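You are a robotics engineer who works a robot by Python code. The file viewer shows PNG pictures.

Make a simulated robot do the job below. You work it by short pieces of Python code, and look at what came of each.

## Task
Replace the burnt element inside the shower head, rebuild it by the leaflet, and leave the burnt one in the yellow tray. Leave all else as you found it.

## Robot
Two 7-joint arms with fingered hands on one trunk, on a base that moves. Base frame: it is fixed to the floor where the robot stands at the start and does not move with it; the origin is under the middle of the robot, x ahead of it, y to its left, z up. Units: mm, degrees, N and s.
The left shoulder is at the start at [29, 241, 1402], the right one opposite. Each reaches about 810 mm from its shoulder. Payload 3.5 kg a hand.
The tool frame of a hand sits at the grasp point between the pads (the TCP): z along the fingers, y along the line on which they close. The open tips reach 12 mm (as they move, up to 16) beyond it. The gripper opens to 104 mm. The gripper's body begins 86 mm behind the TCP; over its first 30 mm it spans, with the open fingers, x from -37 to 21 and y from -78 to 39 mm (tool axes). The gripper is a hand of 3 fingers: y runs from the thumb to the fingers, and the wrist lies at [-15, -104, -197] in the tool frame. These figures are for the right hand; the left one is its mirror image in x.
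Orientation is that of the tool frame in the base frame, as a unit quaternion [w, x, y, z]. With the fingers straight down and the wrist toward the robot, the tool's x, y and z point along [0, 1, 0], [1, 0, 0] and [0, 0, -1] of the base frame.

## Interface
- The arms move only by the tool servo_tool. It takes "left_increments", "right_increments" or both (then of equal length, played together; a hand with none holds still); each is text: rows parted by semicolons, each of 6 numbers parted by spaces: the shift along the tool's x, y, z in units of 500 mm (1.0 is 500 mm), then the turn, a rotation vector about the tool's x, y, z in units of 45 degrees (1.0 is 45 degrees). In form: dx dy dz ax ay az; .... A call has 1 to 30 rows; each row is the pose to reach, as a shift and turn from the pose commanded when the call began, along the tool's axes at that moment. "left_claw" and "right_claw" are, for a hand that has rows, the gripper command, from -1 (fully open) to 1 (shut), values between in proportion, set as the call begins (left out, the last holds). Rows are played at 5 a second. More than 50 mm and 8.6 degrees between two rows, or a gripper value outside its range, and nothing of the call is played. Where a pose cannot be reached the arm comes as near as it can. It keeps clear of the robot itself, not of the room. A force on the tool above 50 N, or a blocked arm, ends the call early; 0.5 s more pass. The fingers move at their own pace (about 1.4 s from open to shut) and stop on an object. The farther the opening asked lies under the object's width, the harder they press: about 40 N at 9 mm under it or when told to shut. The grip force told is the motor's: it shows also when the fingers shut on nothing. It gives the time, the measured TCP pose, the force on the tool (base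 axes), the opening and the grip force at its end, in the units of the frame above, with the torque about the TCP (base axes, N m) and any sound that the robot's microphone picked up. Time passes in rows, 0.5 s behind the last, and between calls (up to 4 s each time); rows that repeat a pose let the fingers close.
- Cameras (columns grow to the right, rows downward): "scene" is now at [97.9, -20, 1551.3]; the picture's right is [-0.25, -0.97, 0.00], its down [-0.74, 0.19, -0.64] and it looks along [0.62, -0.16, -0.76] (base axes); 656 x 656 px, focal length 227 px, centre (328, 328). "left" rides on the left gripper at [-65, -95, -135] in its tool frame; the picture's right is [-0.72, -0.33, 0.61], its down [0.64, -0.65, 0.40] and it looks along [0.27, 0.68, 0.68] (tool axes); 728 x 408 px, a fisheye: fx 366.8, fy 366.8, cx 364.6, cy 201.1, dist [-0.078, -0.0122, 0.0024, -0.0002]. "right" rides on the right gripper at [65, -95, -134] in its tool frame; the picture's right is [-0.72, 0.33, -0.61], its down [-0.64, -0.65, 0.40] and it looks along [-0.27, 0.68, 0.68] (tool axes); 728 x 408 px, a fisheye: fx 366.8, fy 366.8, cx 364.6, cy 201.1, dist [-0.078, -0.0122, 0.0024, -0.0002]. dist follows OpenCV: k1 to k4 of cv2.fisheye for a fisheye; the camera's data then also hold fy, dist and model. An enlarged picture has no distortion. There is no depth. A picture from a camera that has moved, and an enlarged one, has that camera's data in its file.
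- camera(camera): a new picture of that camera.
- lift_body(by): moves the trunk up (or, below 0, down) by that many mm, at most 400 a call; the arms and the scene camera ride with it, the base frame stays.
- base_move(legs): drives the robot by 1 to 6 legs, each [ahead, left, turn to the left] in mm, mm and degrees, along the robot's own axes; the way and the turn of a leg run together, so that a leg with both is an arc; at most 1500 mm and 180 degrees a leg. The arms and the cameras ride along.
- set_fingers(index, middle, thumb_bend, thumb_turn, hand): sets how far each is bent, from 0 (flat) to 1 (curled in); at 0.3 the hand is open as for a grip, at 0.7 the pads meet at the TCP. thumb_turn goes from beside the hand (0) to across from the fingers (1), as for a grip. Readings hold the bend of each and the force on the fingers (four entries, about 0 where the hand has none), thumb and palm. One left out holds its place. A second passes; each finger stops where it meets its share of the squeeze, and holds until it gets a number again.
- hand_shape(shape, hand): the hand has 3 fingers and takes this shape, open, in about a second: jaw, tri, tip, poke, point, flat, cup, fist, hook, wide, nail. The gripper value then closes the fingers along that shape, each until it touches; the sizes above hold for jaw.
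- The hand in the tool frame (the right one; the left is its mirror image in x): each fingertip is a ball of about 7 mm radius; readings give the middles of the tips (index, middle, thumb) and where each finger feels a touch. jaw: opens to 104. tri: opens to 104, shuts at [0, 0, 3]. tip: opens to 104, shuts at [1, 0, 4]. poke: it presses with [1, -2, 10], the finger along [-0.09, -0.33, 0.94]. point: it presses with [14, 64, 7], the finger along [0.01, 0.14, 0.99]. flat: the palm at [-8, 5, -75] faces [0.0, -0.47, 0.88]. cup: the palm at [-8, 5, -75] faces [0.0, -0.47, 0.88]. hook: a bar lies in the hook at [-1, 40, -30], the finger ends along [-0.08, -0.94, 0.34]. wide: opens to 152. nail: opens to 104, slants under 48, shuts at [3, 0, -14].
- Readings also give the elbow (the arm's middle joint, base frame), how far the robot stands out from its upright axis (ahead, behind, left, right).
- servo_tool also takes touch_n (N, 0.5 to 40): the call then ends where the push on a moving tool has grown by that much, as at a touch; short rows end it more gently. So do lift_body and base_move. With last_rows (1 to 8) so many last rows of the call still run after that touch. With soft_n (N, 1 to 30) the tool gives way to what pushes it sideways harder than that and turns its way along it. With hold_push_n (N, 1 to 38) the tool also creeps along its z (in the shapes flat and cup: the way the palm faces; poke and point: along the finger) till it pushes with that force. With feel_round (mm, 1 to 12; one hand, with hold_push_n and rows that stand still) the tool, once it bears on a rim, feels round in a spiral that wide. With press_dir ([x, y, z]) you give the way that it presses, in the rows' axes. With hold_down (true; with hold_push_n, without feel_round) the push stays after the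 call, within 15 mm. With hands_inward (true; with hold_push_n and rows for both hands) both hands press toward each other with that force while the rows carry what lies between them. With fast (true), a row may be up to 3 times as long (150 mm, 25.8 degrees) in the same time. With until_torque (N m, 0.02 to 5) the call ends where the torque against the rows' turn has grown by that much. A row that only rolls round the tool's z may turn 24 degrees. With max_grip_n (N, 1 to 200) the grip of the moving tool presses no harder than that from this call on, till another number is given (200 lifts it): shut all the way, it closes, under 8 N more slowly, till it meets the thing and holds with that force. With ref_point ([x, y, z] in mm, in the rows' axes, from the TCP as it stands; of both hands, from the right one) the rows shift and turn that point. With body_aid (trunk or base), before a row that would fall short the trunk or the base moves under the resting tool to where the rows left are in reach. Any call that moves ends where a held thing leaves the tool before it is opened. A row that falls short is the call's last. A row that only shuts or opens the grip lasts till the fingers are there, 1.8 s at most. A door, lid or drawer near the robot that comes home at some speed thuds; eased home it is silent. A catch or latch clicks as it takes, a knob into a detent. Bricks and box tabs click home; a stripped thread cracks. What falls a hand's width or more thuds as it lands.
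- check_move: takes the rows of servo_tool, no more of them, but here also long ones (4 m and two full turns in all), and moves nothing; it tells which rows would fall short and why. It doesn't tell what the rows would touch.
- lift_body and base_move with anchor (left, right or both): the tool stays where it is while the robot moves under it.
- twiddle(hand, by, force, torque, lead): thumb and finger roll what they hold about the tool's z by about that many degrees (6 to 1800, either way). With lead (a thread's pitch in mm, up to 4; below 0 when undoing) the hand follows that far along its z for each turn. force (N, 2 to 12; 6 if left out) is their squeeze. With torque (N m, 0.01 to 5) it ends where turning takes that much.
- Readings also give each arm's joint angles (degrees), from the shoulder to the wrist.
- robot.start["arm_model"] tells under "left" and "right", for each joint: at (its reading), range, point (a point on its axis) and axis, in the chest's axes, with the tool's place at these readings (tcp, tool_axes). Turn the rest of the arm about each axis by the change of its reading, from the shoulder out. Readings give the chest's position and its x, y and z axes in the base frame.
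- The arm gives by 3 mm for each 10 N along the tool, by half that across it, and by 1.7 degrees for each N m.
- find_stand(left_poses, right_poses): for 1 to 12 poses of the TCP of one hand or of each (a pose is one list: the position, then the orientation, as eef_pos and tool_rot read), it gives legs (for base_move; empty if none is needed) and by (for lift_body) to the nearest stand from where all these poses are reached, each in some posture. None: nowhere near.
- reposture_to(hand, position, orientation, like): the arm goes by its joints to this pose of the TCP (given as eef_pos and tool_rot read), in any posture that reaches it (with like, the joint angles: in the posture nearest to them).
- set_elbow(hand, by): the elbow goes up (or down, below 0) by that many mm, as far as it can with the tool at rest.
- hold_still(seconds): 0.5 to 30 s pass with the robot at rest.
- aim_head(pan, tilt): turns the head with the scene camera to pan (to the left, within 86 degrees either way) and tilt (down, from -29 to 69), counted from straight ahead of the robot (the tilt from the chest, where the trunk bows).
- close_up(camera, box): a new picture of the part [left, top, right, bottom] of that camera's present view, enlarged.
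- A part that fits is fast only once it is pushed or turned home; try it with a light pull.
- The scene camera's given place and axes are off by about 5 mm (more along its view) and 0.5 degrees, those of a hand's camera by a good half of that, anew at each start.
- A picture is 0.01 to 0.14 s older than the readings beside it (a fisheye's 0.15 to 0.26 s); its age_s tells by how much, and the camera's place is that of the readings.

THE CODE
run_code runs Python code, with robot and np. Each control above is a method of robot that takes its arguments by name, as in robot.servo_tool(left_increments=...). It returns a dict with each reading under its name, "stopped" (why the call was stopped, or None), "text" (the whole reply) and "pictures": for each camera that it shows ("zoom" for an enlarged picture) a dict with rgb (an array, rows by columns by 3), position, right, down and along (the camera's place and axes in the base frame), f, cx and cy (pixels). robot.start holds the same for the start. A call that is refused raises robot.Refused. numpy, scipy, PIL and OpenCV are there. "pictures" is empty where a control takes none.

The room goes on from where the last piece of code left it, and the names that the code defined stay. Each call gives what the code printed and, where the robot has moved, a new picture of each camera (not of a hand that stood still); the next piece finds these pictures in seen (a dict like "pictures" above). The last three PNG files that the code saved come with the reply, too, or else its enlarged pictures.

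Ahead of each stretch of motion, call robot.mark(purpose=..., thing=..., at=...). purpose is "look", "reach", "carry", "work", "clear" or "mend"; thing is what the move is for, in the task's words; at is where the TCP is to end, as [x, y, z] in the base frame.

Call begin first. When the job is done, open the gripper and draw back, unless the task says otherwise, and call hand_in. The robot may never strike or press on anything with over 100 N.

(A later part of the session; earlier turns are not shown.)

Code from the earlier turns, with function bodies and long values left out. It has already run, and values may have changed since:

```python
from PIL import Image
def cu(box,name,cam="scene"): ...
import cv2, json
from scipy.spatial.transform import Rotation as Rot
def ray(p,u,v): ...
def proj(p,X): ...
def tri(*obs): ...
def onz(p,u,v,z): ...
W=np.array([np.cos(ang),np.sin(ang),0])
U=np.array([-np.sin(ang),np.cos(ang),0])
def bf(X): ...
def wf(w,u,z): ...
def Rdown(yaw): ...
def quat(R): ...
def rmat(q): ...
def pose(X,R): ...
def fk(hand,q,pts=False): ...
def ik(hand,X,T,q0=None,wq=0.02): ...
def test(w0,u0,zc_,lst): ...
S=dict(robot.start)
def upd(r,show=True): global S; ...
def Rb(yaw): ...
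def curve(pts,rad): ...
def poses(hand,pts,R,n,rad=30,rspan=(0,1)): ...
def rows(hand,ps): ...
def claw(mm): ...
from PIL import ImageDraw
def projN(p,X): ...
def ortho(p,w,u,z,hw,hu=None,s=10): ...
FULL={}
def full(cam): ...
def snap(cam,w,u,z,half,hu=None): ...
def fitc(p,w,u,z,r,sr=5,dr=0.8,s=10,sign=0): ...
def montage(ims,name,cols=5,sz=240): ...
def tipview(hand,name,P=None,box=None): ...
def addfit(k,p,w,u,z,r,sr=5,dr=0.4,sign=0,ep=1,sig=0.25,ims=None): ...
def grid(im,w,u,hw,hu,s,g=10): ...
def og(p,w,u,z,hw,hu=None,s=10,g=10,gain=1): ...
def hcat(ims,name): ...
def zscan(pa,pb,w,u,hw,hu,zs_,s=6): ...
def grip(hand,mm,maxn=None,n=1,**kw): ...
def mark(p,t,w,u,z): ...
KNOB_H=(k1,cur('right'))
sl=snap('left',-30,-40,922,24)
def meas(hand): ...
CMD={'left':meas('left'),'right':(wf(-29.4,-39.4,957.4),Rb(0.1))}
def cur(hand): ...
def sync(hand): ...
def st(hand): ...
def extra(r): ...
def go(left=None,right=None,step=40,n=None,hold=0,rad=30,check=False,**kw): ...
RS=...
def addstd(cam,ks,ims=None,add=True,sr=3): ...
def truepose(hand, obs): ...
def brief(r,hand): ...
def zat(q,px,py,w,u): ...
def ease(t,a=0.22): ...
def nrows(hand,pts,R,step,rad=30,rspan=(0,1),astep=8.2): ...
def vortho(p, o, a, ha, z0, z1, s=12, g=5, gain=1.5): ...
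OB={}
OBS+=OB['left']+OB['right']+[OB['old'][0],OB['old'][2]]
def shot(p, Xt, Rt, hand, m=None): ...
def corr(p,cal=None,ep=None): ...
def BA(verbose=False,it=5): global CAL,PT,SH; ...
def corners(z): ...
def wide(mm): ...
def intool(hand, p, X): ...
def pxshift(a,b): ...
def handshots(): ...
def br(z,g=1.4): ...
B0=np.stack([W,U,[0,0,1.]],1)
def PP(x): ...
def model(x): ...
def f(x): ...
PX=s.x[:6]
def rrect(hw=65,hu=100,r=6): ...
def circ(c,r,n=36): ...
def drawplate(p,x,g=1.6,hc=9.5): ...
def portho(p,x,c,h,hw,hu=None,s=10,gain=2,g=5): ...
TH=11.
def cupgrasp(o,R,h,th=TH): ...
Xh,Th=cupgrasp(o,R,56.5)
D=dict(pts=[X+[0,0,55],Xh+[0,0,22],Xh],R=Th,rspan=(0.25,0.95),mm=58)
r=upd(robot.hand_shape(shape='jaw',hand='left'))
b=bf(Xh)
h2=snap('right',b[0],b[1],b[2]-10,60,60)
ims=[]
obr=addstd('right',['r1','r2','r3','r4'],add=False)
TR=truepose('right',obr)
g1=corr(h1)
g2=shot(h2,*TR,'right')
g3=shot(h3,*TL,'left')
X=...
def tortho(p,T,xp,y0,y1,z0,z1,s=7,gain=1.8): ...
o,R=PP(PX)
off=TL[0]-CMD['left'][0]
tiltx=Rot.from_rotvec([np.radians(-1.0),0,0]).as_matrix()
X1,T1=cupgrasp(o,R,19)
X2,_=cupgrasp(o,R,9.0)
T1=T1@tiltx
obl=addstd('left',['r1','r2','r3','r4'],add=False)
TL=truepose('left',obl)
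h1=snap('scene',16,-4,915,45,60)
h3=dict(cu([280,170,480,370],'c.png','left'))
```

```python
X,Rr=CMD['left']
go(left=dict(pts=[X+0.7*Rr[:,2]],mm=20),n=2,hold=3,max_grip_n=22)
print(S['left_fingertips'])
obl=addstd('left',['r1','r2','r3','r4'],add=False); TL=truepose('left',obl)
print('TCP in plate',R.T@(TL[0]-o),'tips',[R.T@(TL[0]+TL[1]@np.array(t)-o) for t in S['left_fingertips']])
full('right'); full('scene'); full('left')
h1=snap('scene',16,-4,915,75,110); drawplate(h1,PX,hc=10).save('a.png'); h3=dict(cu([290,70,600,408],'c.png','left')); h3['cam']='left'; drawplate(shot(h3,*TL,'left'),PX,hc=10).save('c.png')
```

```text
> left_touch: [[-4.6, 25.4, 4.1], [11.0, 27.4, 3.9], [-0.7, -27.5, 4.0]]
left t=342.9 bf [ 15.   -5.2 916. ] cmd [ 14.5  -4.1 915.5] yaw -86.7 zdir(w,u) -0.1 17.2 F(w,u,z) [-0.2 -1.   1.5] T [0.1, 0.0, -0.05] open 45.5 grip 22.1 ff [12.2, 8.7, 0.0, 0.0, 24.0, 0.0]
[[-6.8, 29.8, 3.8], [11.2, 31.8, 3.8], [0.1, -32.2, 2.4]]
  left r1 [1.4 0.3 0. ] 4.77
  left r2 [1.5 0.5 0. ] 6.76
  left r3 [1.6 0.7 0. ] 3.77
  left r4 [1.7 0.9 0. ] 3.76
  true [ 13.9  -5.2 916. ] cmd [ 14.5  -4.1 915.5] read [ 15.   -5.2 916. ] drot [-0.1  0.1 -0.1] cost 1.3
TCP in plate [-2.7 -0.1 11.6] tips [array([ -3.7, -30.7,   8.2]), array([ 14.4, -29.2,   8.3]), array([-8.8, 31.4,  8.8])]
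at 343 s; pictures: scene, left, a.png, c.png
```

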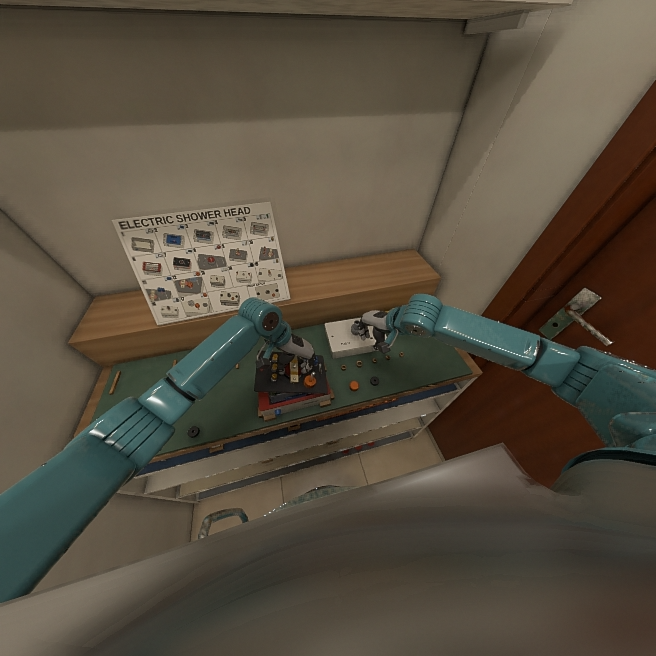

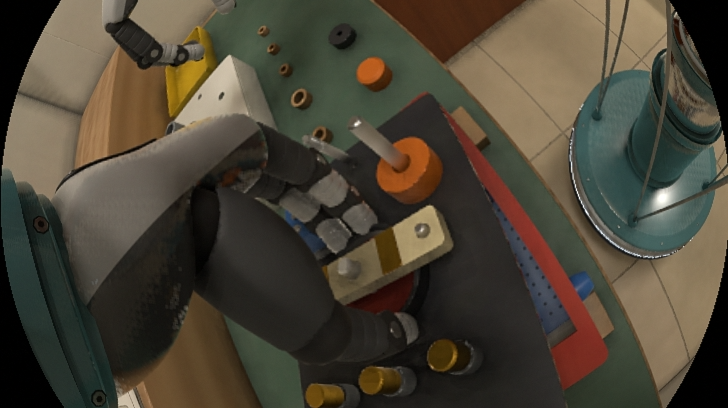

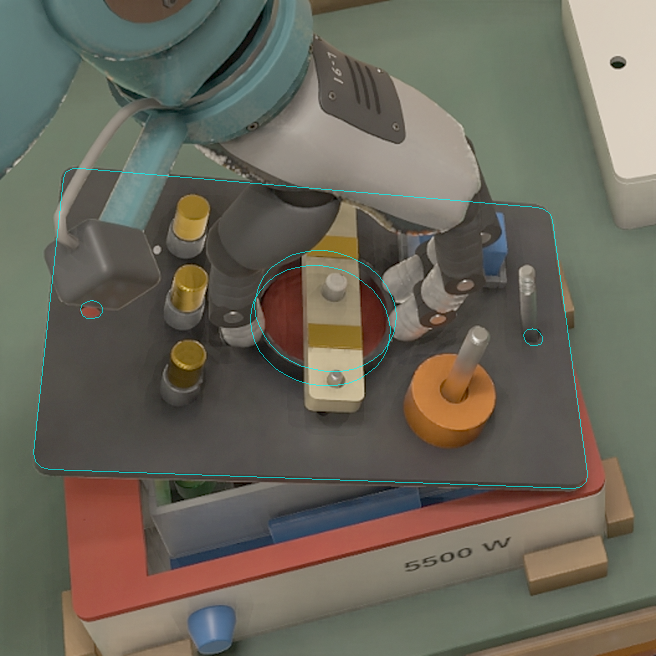

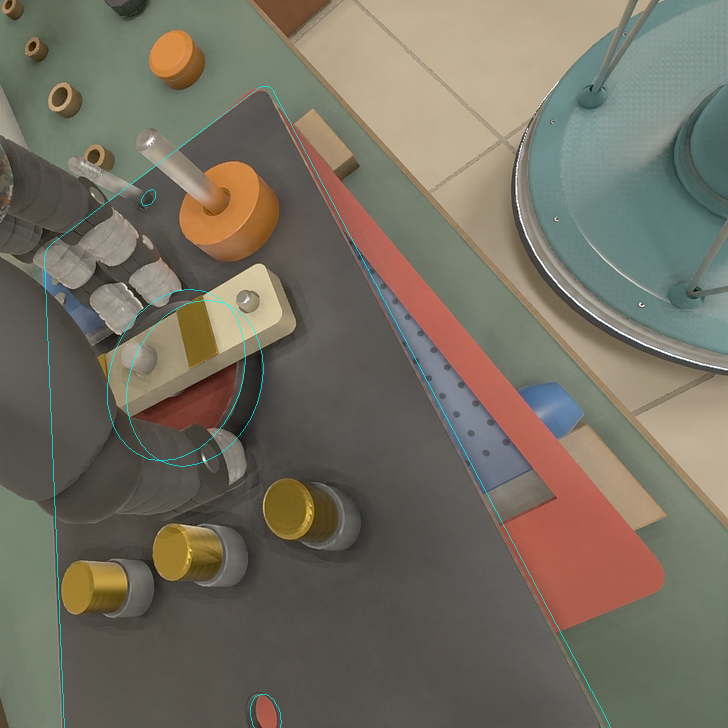

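```python
BX=dict(shaft=[330,100,390,160],pin=[392,200,452,260],brassF=[415,325,475,385],brassB=[290,360,338,408],finger=[300,185,380,265],thumb=[375,295,435,355])
A=handshots()
o0,R0=PP(PX); hole0=o0+R0@np.array([0,-85,-2.5])
X0,T0=CMD['left']
yaw0=np.degrees(np.arctan2(R0[:,1]@(-W),R0[:,1]@U)); R1=B0@Rot.from_rotvec([0,0,np.radians(yaw0)]).as_matrix(); print(yaw0,bf(hole0))
rv=Rot.from_matrix(R1@R0.T).as_rotvec(); n=12; ps=[]; 
for i in range(1,n+1):
    s_=float(ease(i/n)); f_=min(1,s_*1.12)
    D=Rot.from_rotvec(rv*f_).as_matrix(); Rp=D@R0
    # height: keep the underside c above the left stud's tip
    c=2.0*min(1,s_*6)+11*s_**2
    tip=wf(6.8,89.6,927.6); nrm=Rp[:,2]; h=hole0.copy()
    under=lambda h,nrm:h[2]-2.5/nrm[2]-((tip-h)[:2]@nrm[:2])/nrm[2]
    h[2]+=under(hole0,R0[:,2])+c-under(h,nrm)
    ps.append((h+D@(X0-hole0),D@T0)); print(round(s_,2),bf(h),bf(ps[-1][0]))
print(robot.check_move(left_increments=rows('left',ps))['text'])
mark("mend","black plate",*bf(ps[-1][0]))
r=upd(robot.servo_tool(left_increments=rows('left',ps))); extra(r); CMD['left']=ps[-1]; st('left'); print(S['left_fingertips'])
B=handshots()
for k in BX: print(k,pxshift(A[k],B[k]))
montage([(k,A[k]) for k in BX]+[(k,B[k]) for k in BX],'a.png',6,210)
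```

```text
-8.547203080385179 [  4.6 -81.  876.4]
0.02 [  4.6 -81.  878. ] [ 14.5  -3.8 916.6]
0.08 [  4.6 -81.  882.8] [ 14.6  -3.  919.7]
0.18 [  4.6 -81.  890.5] [ 14.6  -1.7 924.7]
0.29 [  4.6 -81.  897.8] [ 14.7  -0.5 929. ]
0.39 [  4.6 -81.  905.3] [ 14.7   0.6 933.4]
0.5 [  4.6 -81.  913. ] [ 14.8   1.6 938. ]
0.61 [  4.6 -81.  920.9] [ 14.9   2.5 942.7]
0.71 [  4.6 -81.  928.9] [ 14.9   3.2 947.6]
0.82 [  4.6 -81.  937.2] [ 15.    3.9 952.7]
0.92 [  4.6 -81.  943.5] [ 15.1   4.2 956.8]
0.98 [  4.6 -81.  944.7] [ 15.1   4.2 958. ]
1.0 [  4.6 -81.  945.2] [ 15.1   4.2 958.5]
every row is in reach
left fingertips at the last pose, as now bent (base frame): [[689.0, -241.0, 955.0], [705.0, -249.0, 955.0], [717.0, -185.0, 955.0]]
  > left_touch: [[-5.2, 26.3, 4.4], [10.5, 27.1, 4.0], [-0.8, -27.1, 3.6]]
left t=345.4 bf [ 15.8   3.6 959.5] cmd [ 15.1   4.2 958.5] yaw -87.3 zdir(w,u) 0.1 -1.0 F(w,u,z) [ 0.4 -0.4 -2.6] T [0.02, 0.04, -0.05] open 44.9 grip 22.4 ff [12.2, 8.3, 0.0, 0.0, 21.2, 0.1]
[[-6.8, 29.8, 3.8], [11.2, 31.8, 3.8], [0.1, -32.2, 2.4]]
shaft ((-25, 0), 0.78)
pin ((-12, -1), 0.96)
brassF ((1, -7), 0.54)
brassB ((21, 8), 0.91)
finger ((0, 2), 0.92)
thumb ((0, -1), 0.97)
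at 345 s; pictures: scene, left, a.png
```

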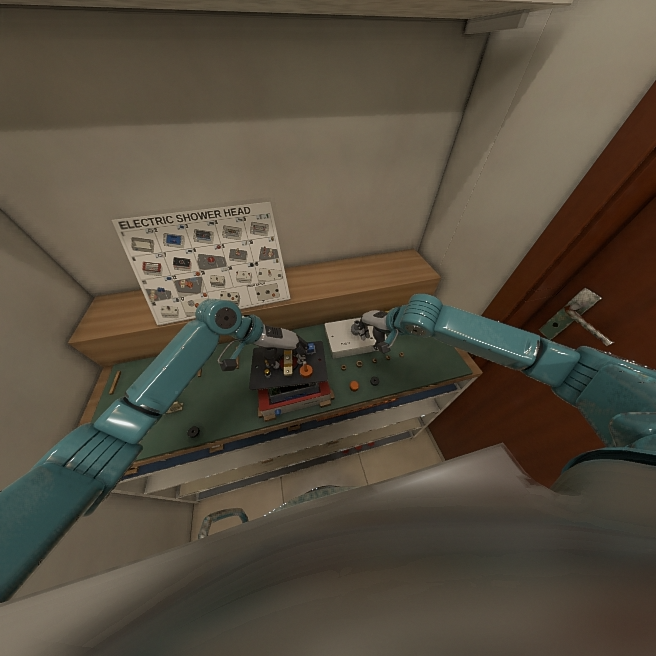

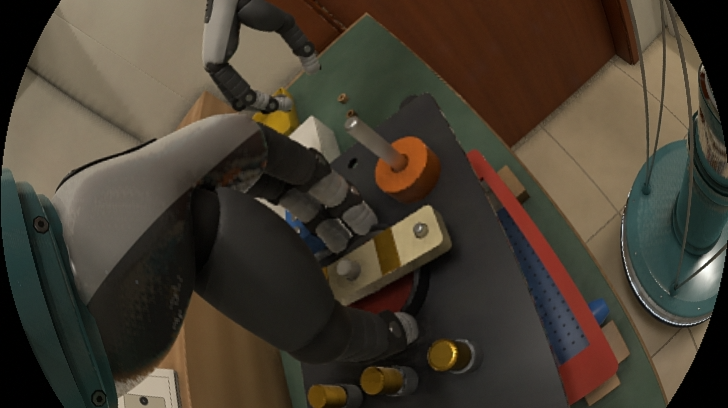

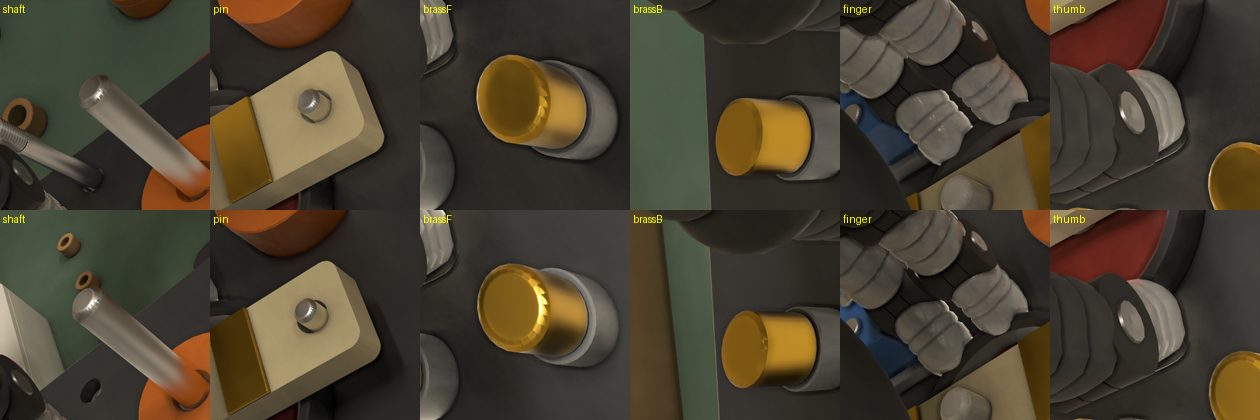

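```python
X,T=CMD['left']; b=bf(X)
Tn=Rot.from_rotvec([0,0,np.radians(8.2)]).as_matrix()@T
D=dict(pts=[wf(46,226,b[2]+4),wf(46,226,838)],R=Tn,rspan=(0,0.55))
go(left=D,check=True,step=38,rad=25)
mark("carry","black plate",46,226,829)
go(left=D,step=38,rad=25)
if S['left_grip_force']>10 and not S['stopped']: go(left=dict(pts=[wf(46,226,824)]),n=4,touch_n=3.5)
print(S['left_fingertips'])
Cc=handshots()
for k in BX: print(k,pxshift(B[k],Cc[k]))
montage([(k,B[k]) for k in BX]+[(k,Cc[k]) for k in BX],'a.png',6,210)
```

```text
12 every row is in reach
left fingertips at the last pose, as now bent (base frame): [[808.0, -51.0, 835.0], [824.0, -56.0, 835.0], [827.0, 9.0, 835.0]]
  > left_touch: [[-4.7, 26.0, 3.6], [10.9, 27.4, 3.9], [-1.0, -26.9, 2.9]]
left t=348.2 bf [ 47.2 224.8 838.8] cmd [ 46. 226. 838.] yaw -79.6 zdir(w,u) 0.2 -0.7 F(w,u,z) [-0.4  0.4 -2.9] T [0.06, 0.02, 0.01] open 44.9 grip 21.9 ff [12.1, 8.2, 0.0, 0.1, 21.1, 0.0]
STOPPED: stopped in row 4 (left hand): the force on the tool changed by as much as was asked; the commanded pose now lies on the row's line, as far along as the tool got
  > left_touch: [[-4.4, 25.4, 3.6], [9.5, 27.2, 4.4], [0.5, -26.8, 3.4]]
  > stopped in row 4 (left hand): the force on the tool changed by as much as was asked; the commanded pose now lies on the row's line, as far along as the tool got
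left t=349.6 bf [ 46.7 224.1 830. ] cmd [ 46. 226. 830.] yaw -79.6 zdir(w,u) 0.3 -0.5 F(w,u,z) [ 0.3  0.3 -2.8] T [0.02, -0.02, 0.05] open 44.8 grip 21.9 ff [14.4, 8.6, 0.0, 0.0, 22.1, 0.0]
[[-4.8, 29.3, 4.0], [9.7, 31.9, 4.2], [0.1, -32.2, 2.4]]
shaft ((6, 2), 0.67)
pin ((2, 4), 0.97)
brassF ((6, -1), 0.81)
brassB ((-81, 13), 0.53)
finger ((13, -8), 0.72)
thumb ((1, 2), 0.91)
at 350 s; pictures: scene, left, a.png
```

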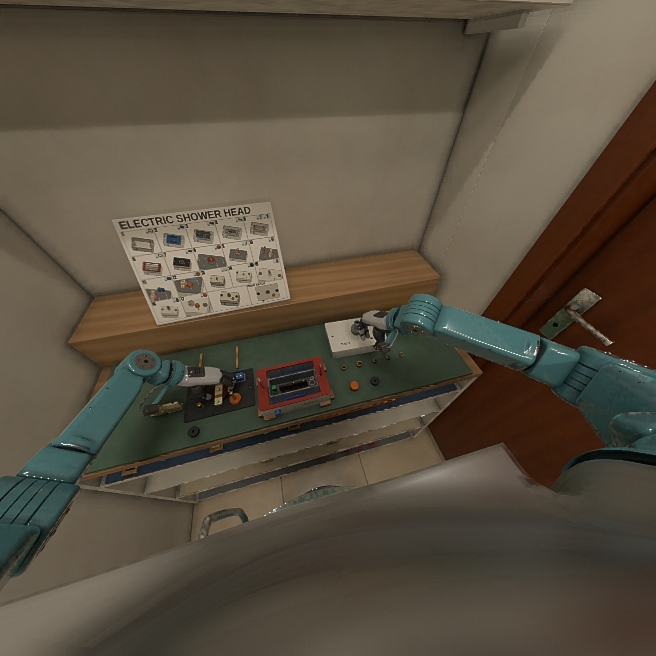

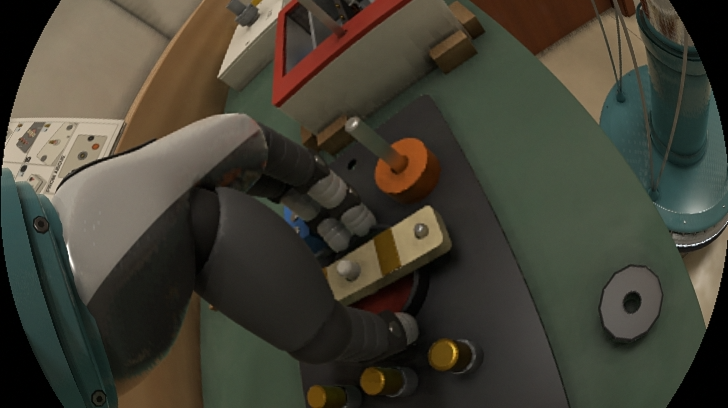

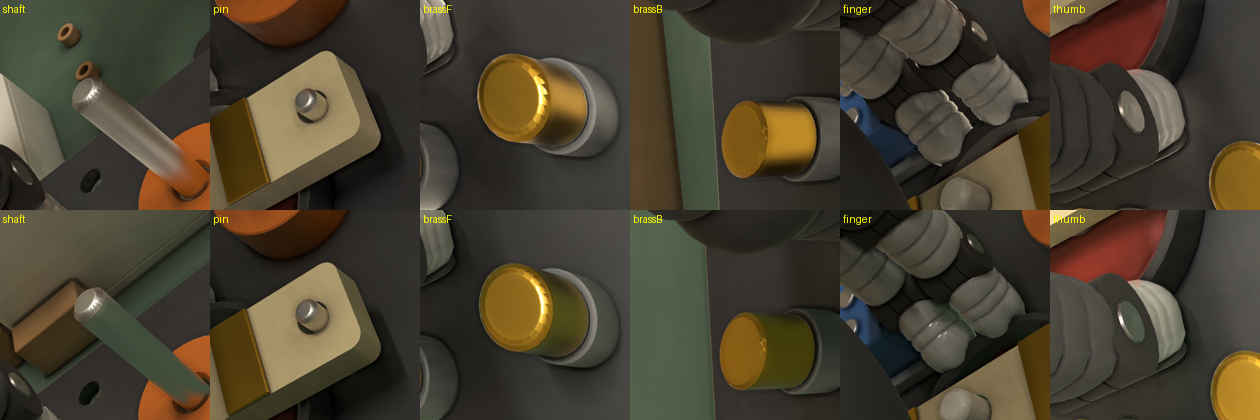

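```python
full('right'); full('scene'); full('left')
i1=snap('scene',5,5,860,75,108); br(i1,1.6).save('a.png'); i2=snap('right',5,5,860,60,90); br(i2,1.6).save('b.png')
i3=snap('scene',5,5,850,40,75); og(i3,5,5,858,45,80,s=7,gain=1.9).save('c.png')
```

```text
at 350 s; pictures: a.png, b.png, c.png
```

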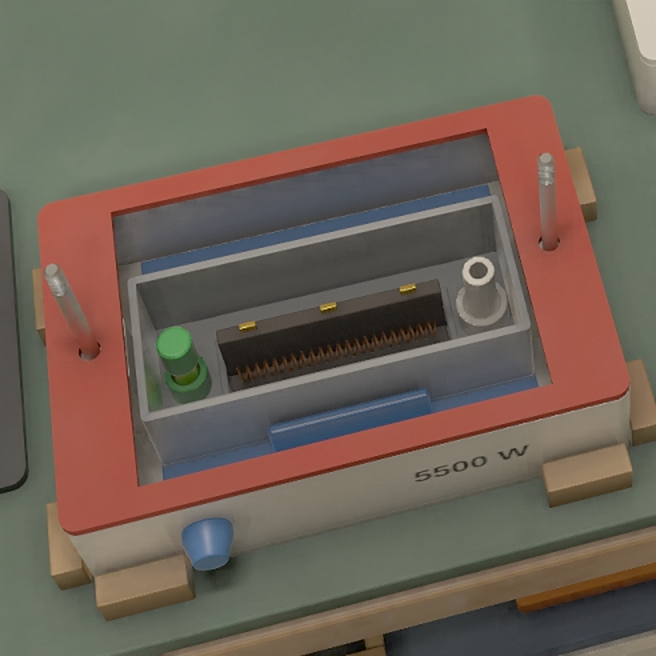

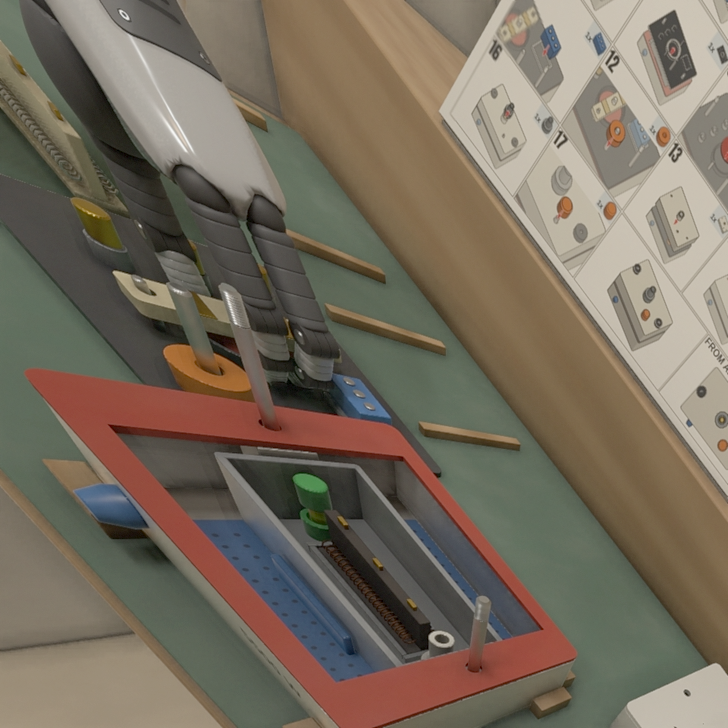

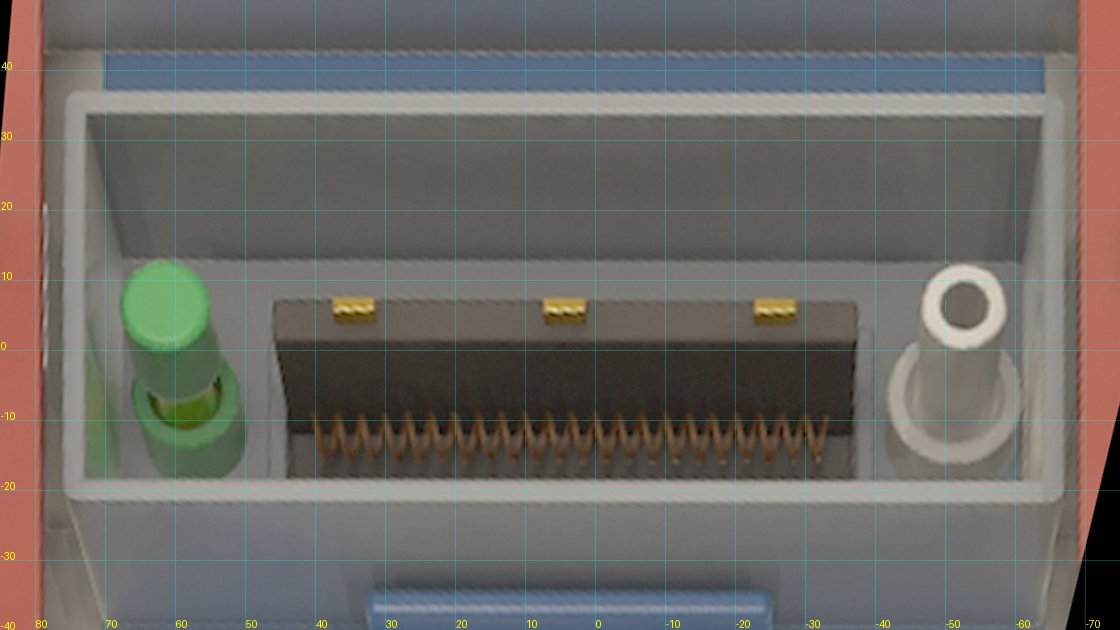

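```python
obr=addstd('right',['r1','r2','r3','r4'],add=False); TR=truepose('right',obr)
i4=shot(snap('right',5,5,855,30,75),*TR,'right'); i3c=corr(i3)
hcat([og(i4,5,5,857,40,80,s=6,gain=2)],'a.png')
br(i4,1.8).save('b.png'); 
k1=dict(robot.close_up(camera='right',box=[300,150,490,340])['pictures']['zoom']); k1['cam']='right'; br(k1,1.8).save('c.png'); print(S['right_fingertips'])
print(bf(i4['position']),bf(i3c['position']))
```

```text
right r1 [1.4 0.1 0. ] 4.82
  right r2 [ 1.4 -0.1  0. ] 6.79
  right r3 [ 1.4 -0.2  0. ] 3.8
  right r4 [ 1.3 -0.3  0. ] 3.81
  true [  30.2 -233.9  948.8] cmd [  30. -235.  950.] read [  31.2 -233.9  949.4] drot [0.  0.1 0. ] cost 1.0
[[6.3, 21.6, 3.6], [-11.5, 21.7, 3.9], [0.0, -22.5, 2.3]]
[ -85.6 -197.4 1090. ] [-324.1  -16.6 1479.8]
at 350 s; pictures: a.png, b.png, c.png
```

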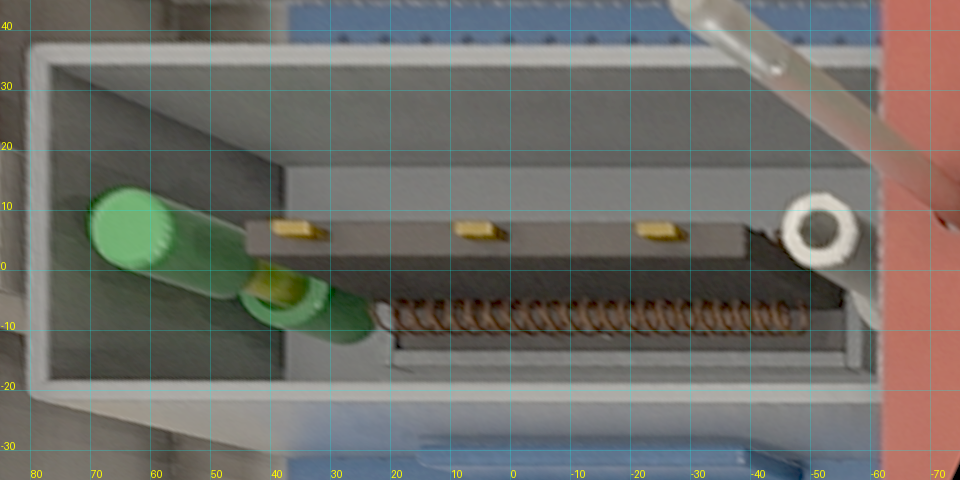

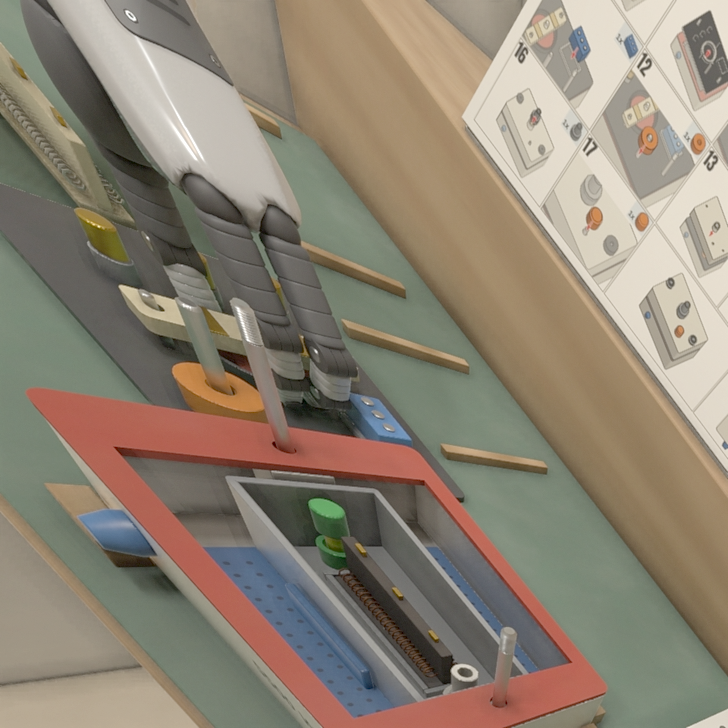

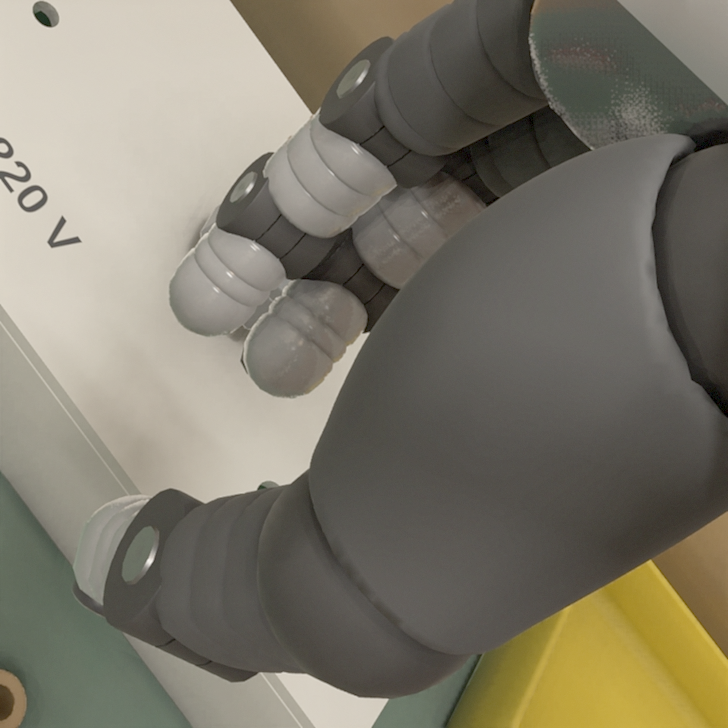

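```python
def pin(p,hand,px,py,xp):
    X,R=meas(hand); o,d=ray(corr(p),px,py); o=R.T@(o-X); d=R.T@d; return o+d*(xp-o[0])/d[0]
for n,(a,b,x) in dict(DIP=(243,186,13.4),PIP=(353,78,15.5),IP=(140,554,8.1)).items(): print(n,pin(k1,'right',a,b,x))
# earlier: knob held, tips 14.3 / -17.9
p,(Xk,Rk)=KNOB_H
o,d=ray(corr(p),337,503); o=Rk.T@(o-Xk); d=Rk.T@d; print('IP at thumb tip -17.9',o+d*(8.1-o[0])/d[0])
q=corr(sl)
for n,(a,b,x) in dict(DIP=(55,202,13.4),IP=(652,70,8.1)).items():
    o,d=ray(q,a,b); o=Rk.T@(o-Xk); d=Rk.T@d; print(n,'knob grip, from left cam',o+d*(x-o[0])/d[0])
hs=snap('scene',30,-235,965,55,45); br(hs,1.7).save('a.png')
```

```text
DIP [13.4 30.5 -9. ]
PIP [ 15.5  36.8 -33.9]
IP [  8.1 -34.1 -17.3]
IP at thumb tip -17.9 [  8.1 -28.  -14.6]
DIP knob grip, from left cam [13.4 24.6 -7.7]
IP knob grip, from left cam [  8.1 -28.5 -15.7]
at 350 s; pictures: a.png
```

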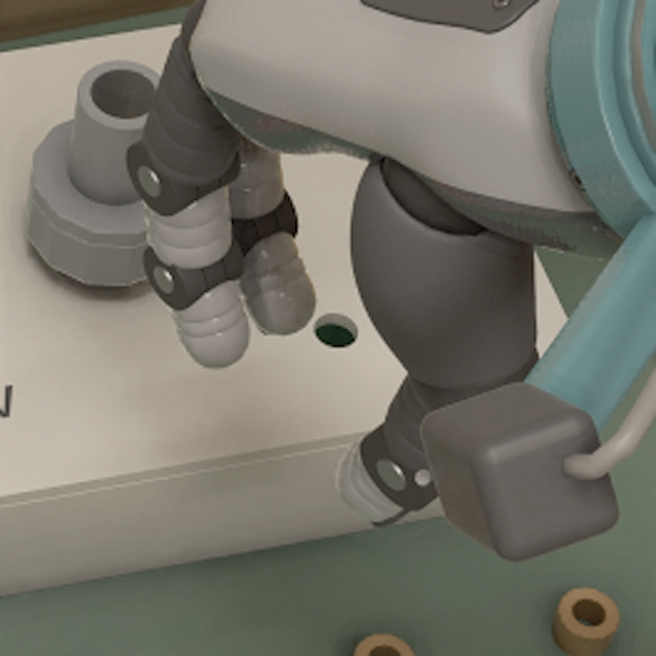

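```python
X,T=CMD['left']; mark("clear","black plate",46,226,890)
go(left=dict(pts=[X+[0,0,-1.0]],mm=56),n=2,hold=2)
PLATE_P=CMD['left']; PLATE_Pm=meas('left'); full('left'); PLREF=dict(full=FULL['left'],hs=handshots())
r=upd(robot.hand_shape(shape='tip',hand='right')); extra(r)
mark("reach","burnt element",6.1,4.6,885)
X,T=CMD['left']
Dl=dict(pts=[X+[0,0,75],wf(39.5,380,905)],R=Rb(-0.3),rspan=(0.27,1))
Dr=dict(pts=[wf(6.1,-10,972),wf(6.1,4.6,888)],R=Rb(-0.3),mm=10,rspan=(0,0.7))
go(Dl,Dr,check=True,rad=25)
go(Dl,Dr,rad=25)
r=upd(robot.hand_shape(shape='tip',hand='left')); extra(r)
full('right'); full('scene'); full('left')
k1=dict(robot.close_up(camera='right',box=[290,170,440,320])['pictures']['zoom']); k1['cam']='right'; br(k1,1.8).save('a.png'); print(S['right_fingertips'])
i5=snap('right',5,5,850,32,75); br(i5,1.6).save('b.png')
```

```text
> left_touch: [-, -, [-4.3, -41.7, 11.6]]
left t=351.5 bf [ 46.9 224.3 829.6] cmd [ 46. 226. 829.] yaw -79.6 zdir(w,u) 0.3 -0.5 F(w,u,z) [0.5 0.2 2.2] T [0.06, -0.01, -0.02] open 57.9 grip 0.1 ff [0.0, 0.1, 0.1, 0.0, 1.9, 0.0]
  > left_touch: [-, -, [-2.5, -39.8, 11.7]]
17 every row is in reach
left fingertips at the last pose, as now bent (base frame): [[904.0, 102.0, 901.0], [910.0, 117.0, 901.0], [841.0, 136.0, 901.0]]
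right fingertips at the last pose, as now bent (base frame): [[750.0, -232.0, 887.0], [689.0, -216.0, 935.0], [642.0, -186.0, 887.0]]
left t=356.5 bf [ 39.4 378.3 905.3] cmd [ 39.5 380.  905. ] yaw -0.4 zdir(w,u) -0.1 -0.1 F(w,u,z) [0.6 0.5 0.2] T [0.01, 0.01, 0.05] open 56.7 grip 0.2 ff [0.0, 0.0, 0.0, 0.1, 0.1, 0.0]
right t=356.5 bf [  3.8   5.9 887. ] cmd [  6.1   4.6 888. ] yaw -0.0 zdir(w,u) -0.2 0.5 F(w,u,z) [ 0.2 -0.2 -0.4] T [0.0, 0.0, 0.0] open 11.4 grip 0.0 ff [0.0, 0.0, 0.0, 0.0, 0.0, 0.0]
[[0.9, 10.5, 4.3], [-8.7, -3.4, -47.7], [-0.2, -13.1, 2.3]]
at 358 s; pictures: scene, right, left, a.png, b.png
```

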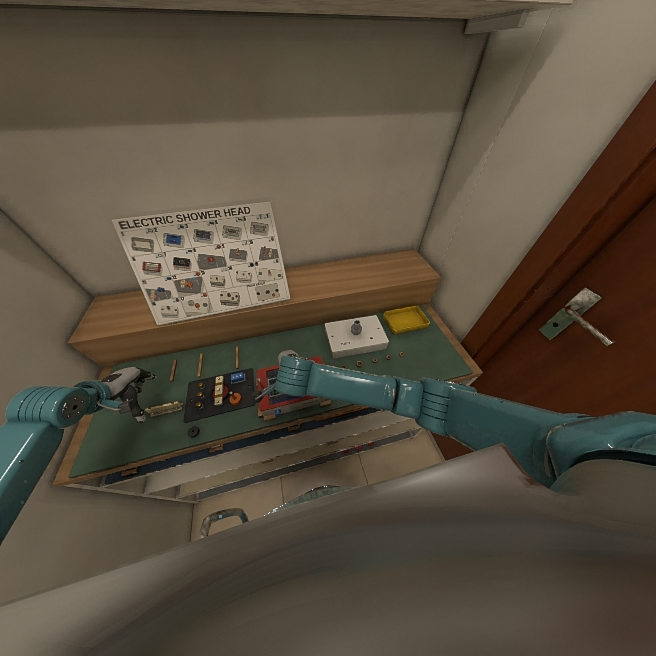

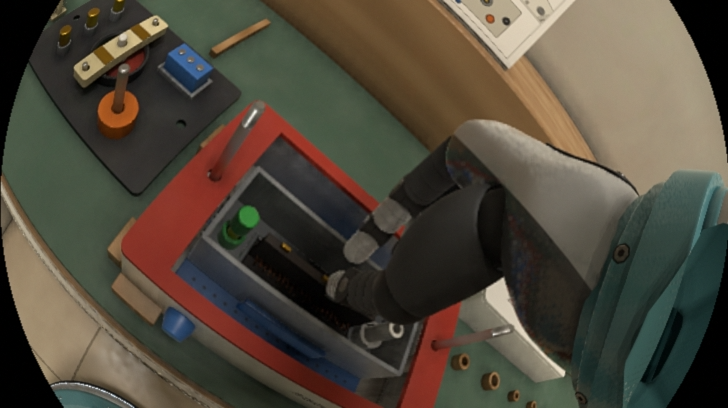

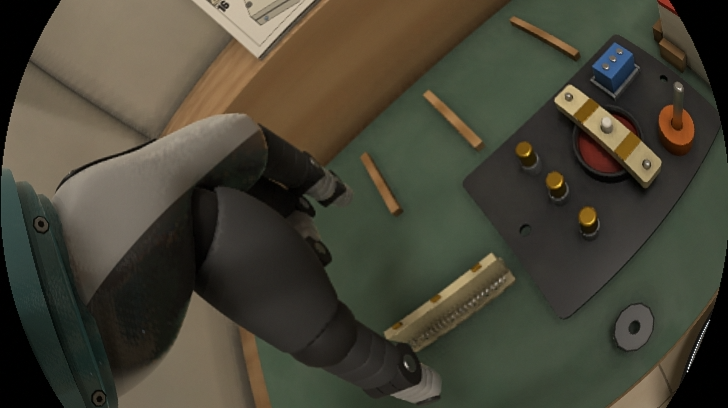

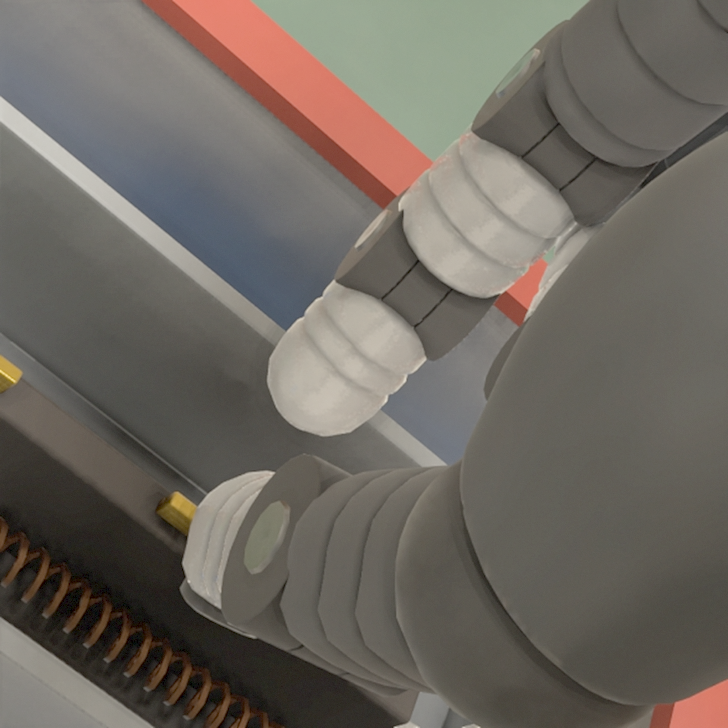

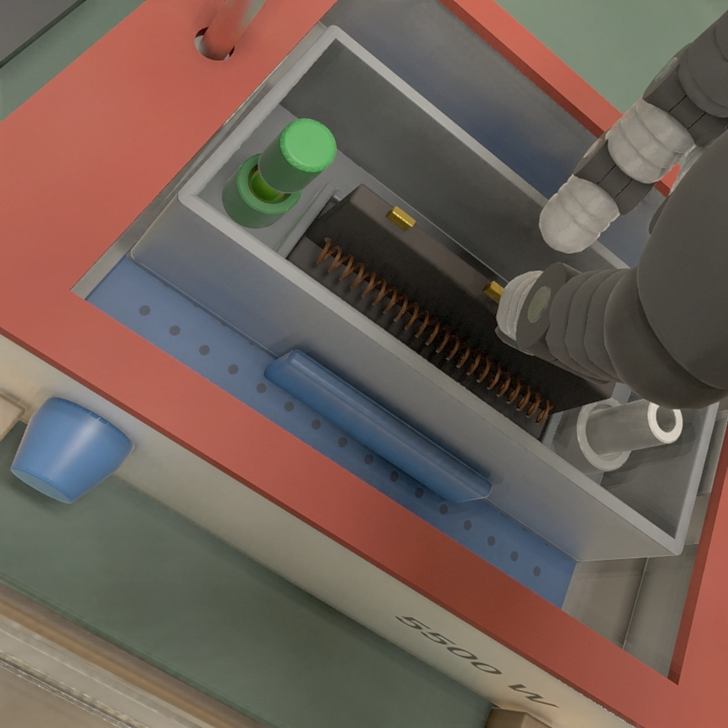

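```python
for n,(a,b,x) in dict(DIP=(372,229,9.5),PIP=(518,72,13.5),IP=(267,537,8.1)).items(): print(n,pin(k1,'right',a,b,x),pin(k1,'right',a,b,x+1.5))
PT.update(tube=np.array([5.9,-51.8,858.]),green=np.array([6.3,61.3,858.5])); RS.update(tube=(3.5,1),green=(6,-1))
ims=[]
ob5=addstd('right',['tube','green','r1','r2','r3','r4'],ims,add=False)
i4raw=dict(i4); 
for p in (i3,i2):
    for k in ('tube','green'):
        X,r_,I=fitc(corr(p),*PT[k],RS[k][0],4,0.3,sign=RS[k][1]); uv=projN(corr(p),wf(*X)); OB.setdefault('in',[]).append((k,p,uv[0],uv[1],0.3,1)); ims.append((k+p['cam'],I)); print(k,X-PT[k],r_)
montage(ims,'a.png',8,140)
```

```text
DIP [  9.5  21.7 -10.7] [ 11.   18.5 -14.1]
PIP [ 13.5  27.8 -36.7] [ 15.   24.2 -39.6]
IP [  8.1 -21.2 -15.5] [  9.6 -23.3 -18.7]
  right tube [ 0.9 -1.8  0. ] 3.49
  right green [ 0.9 -0.2  0. ] 5.85
  right r1 [0.4 0.2 0. ] 4.78
  right r2 [0.4 0.3 0. ] 6.76
  right r3 [0.4 0.4 0. ] 3.76
  right r4 [0.4 0.4 0. ] 3.77
tube [ 0.4 -1.   0. ] 3.5119287994739126
green [0.5 0.1 0. ] 5.911228330520589
tube [ 1.8 -0.   0. ] 3.4717921260868323
green [1.4 0.8 0. ] 6.530492104142146
at 358 s; pictures: a.png
```

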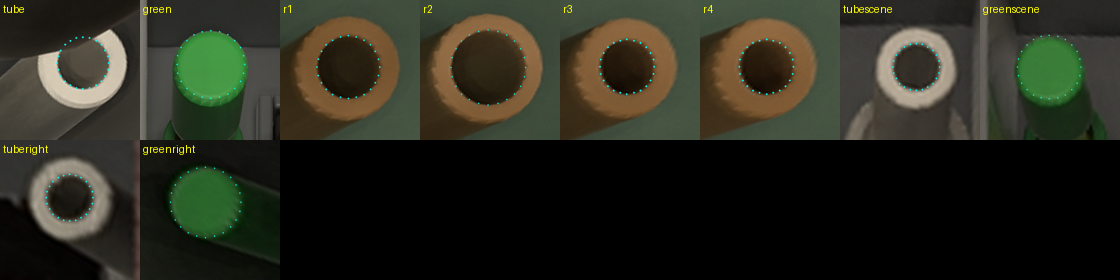

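```python
OBS+=ob5+OB['in'][:3]+[o for o in obr]
BA(); TR=truepose('right',ob5)
i5c=shot(i5,*TR,'right')
A_=og(i5c,6,5,854.6,32,72,s=8,gain=2,g=5); B_=og(i5c,6,5,861.2,32,72,s=8,gain=2,g=5)
M=Image.new('RGB',(A_.size[0],2*A_.size[1])); M.paste(A_,(0,0)); M.paste(B_,(0,A_.size[1])); M.save('a.png')
```

```text
cost 16.5 102 ep [-0.    0.39  0.  ]
scene [-2.24 -1.58 -8.68  0.25 -0.06 -0.02] sd [1.38 1.54 1.35 0.12 0.11 0.11]
left [ 2.31  0.51  5.92  0.03 -0.31 -0.11] sd [0.51 0.54 0.78 0.12 0.1  0.1 ]
right [-0.96  0.23 -8.23 -0.26  0.04  0.12] sd [0.48 0.45 0.69 0.1  0.09 0.09]
  green [  5.96  61.13 860.07] [1.73 0.68 3.1 ]
  inlet [  6.2    5.04 969.  ] [0.42 0.37 0.69]
  r1 [  38.16 -166.08  823.33] [0.44 0.45 0.82]
  r2 [  37.87 -221.12  823.41] [0.48 0.52 0.83]
  r3 [  37.59 -276.09  821.54] [0.54 0.62 0.87]
  r4 [  37.32 -326.08  821.64] [0.6  0.73 0.9 ]
  r5 [  37.04 -376.04  821.75] [0.68 0.85 0.94]
  studL [  6.75  89.61 927.74] [0.58 0.41 0.82]
  studR [  5.71 -80.68 928.27] [0.43 0.47 0.83]
  t1 [ 39.6  -38.82 894.75] [0.59 0.41 0.97]
  t3 [ 39.62 -60.93 894.64] [0.55 0.41 0.94]
  tube [  5.81 -52.84 859.24] [0.45 0.43 0.85]
  true [  3.7   5.6 887.2] cmd [  6.1   4.6 888. ] read [  3.9   5.7 887.2] drot [-0.  0. -0.] cost 0.1
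at 358 s; pictures: a.png
```

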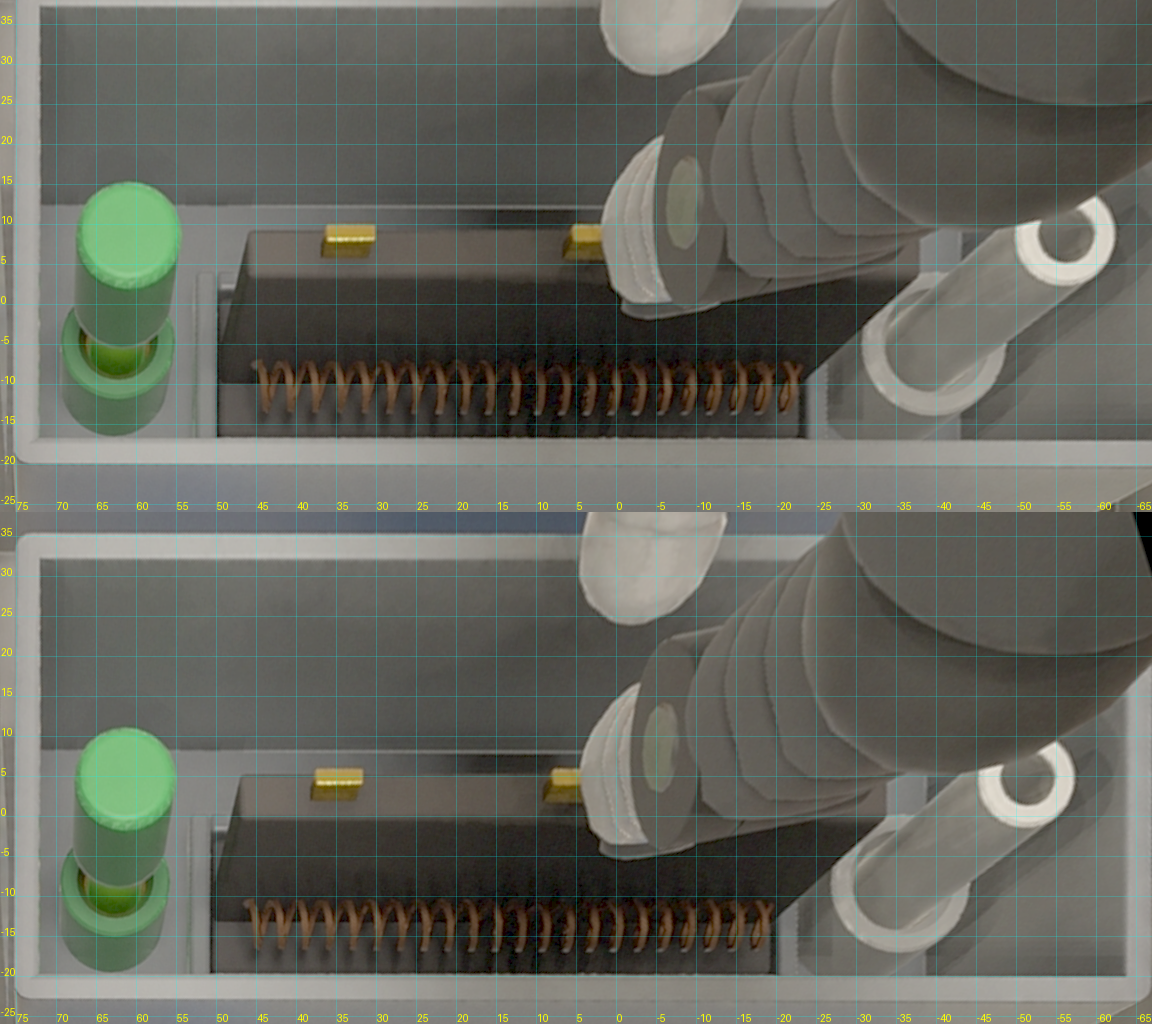

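```python
CMD['right']=TR
Rt=Rb(-0.3)@Rot.from_rotvec([np.radians(-3),0,0]).as_matrix()
mark("reach","burnt element",6.4,4.6,854.5)
go(right=dict(pts=[wf(6.4,4.6,868)],R=Rt,mm=7.5),n=3)
go(right=dict(pts=[wf(6.4,4.6,854.0)]),n=6,touch_n=3.5)
print(S['right_fingertips'])
ob5=addstd('right',['green','r1','r2','r3','r4'],add=False); TR=truepose('right',ob5)
print([bf(TR[0]+TR[1]@np.array(t)) for t in S['right_fingertips']])
k1=dict(robot.close_up(camera='right',box=[270,170,440,340])['pictures']['zoom']); br(k1,1.8).save('a.png')
```

```text
right t=358.7 bf [  6.1   4.  871.3] cmd [  6.4   4.6 868. ] yaw -0.4 zdir(w,u) 2.9 -0.0 F(w,u,z) [-0.4  0.7  0.3] T [-0.04, 0.0, 0.0] open 7.1 grip 0.0 ff [0.0, 0.0, 0.1, 0.1, 0.1, 0.0]
right t=360.3 bf [  6.6   3.6 855.6] cmd [  6.4   4.6 854. ] yaw -0.4 zdir(w,u) 2.9 -0.0 F(w,u,z) [ 0.   0.  -0.3] T [0.04, -0.02, -0.03] open 6.4 grip 0.1 ff [0.0, 0.1, 0.0, 0.1, 0.1, 0.0]
[[0.9, 10.5, 4.3], [-8.7, -3.4, -47.7], [0.5, -11.6, 3.0]]
  right green [-1.6 -0.1  0. ] 6.34
  right r1 [-0.8  1.2  0. ] 4.74
  right r2 [-0.9  1.7  0. ] 6.71
  right r3 [-1.   2.2  0. ] 3.73
  right r4 [-1.1  2.7  0. ] 3.72
  true [  7.1   3.7 856.6] cmd [  6.4   4.6 854. ] read [  6.6   3.6 855.6] drot [ 0.   0.1 -0.1] cost 2.0
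[array([ 17.8,   4.5, 852.8]), array([  1.3,  -4.9, 904.1]), array([ -4.3,   4.3, 853. ])]
at 360 s; pictures: scene, right, a.png
```

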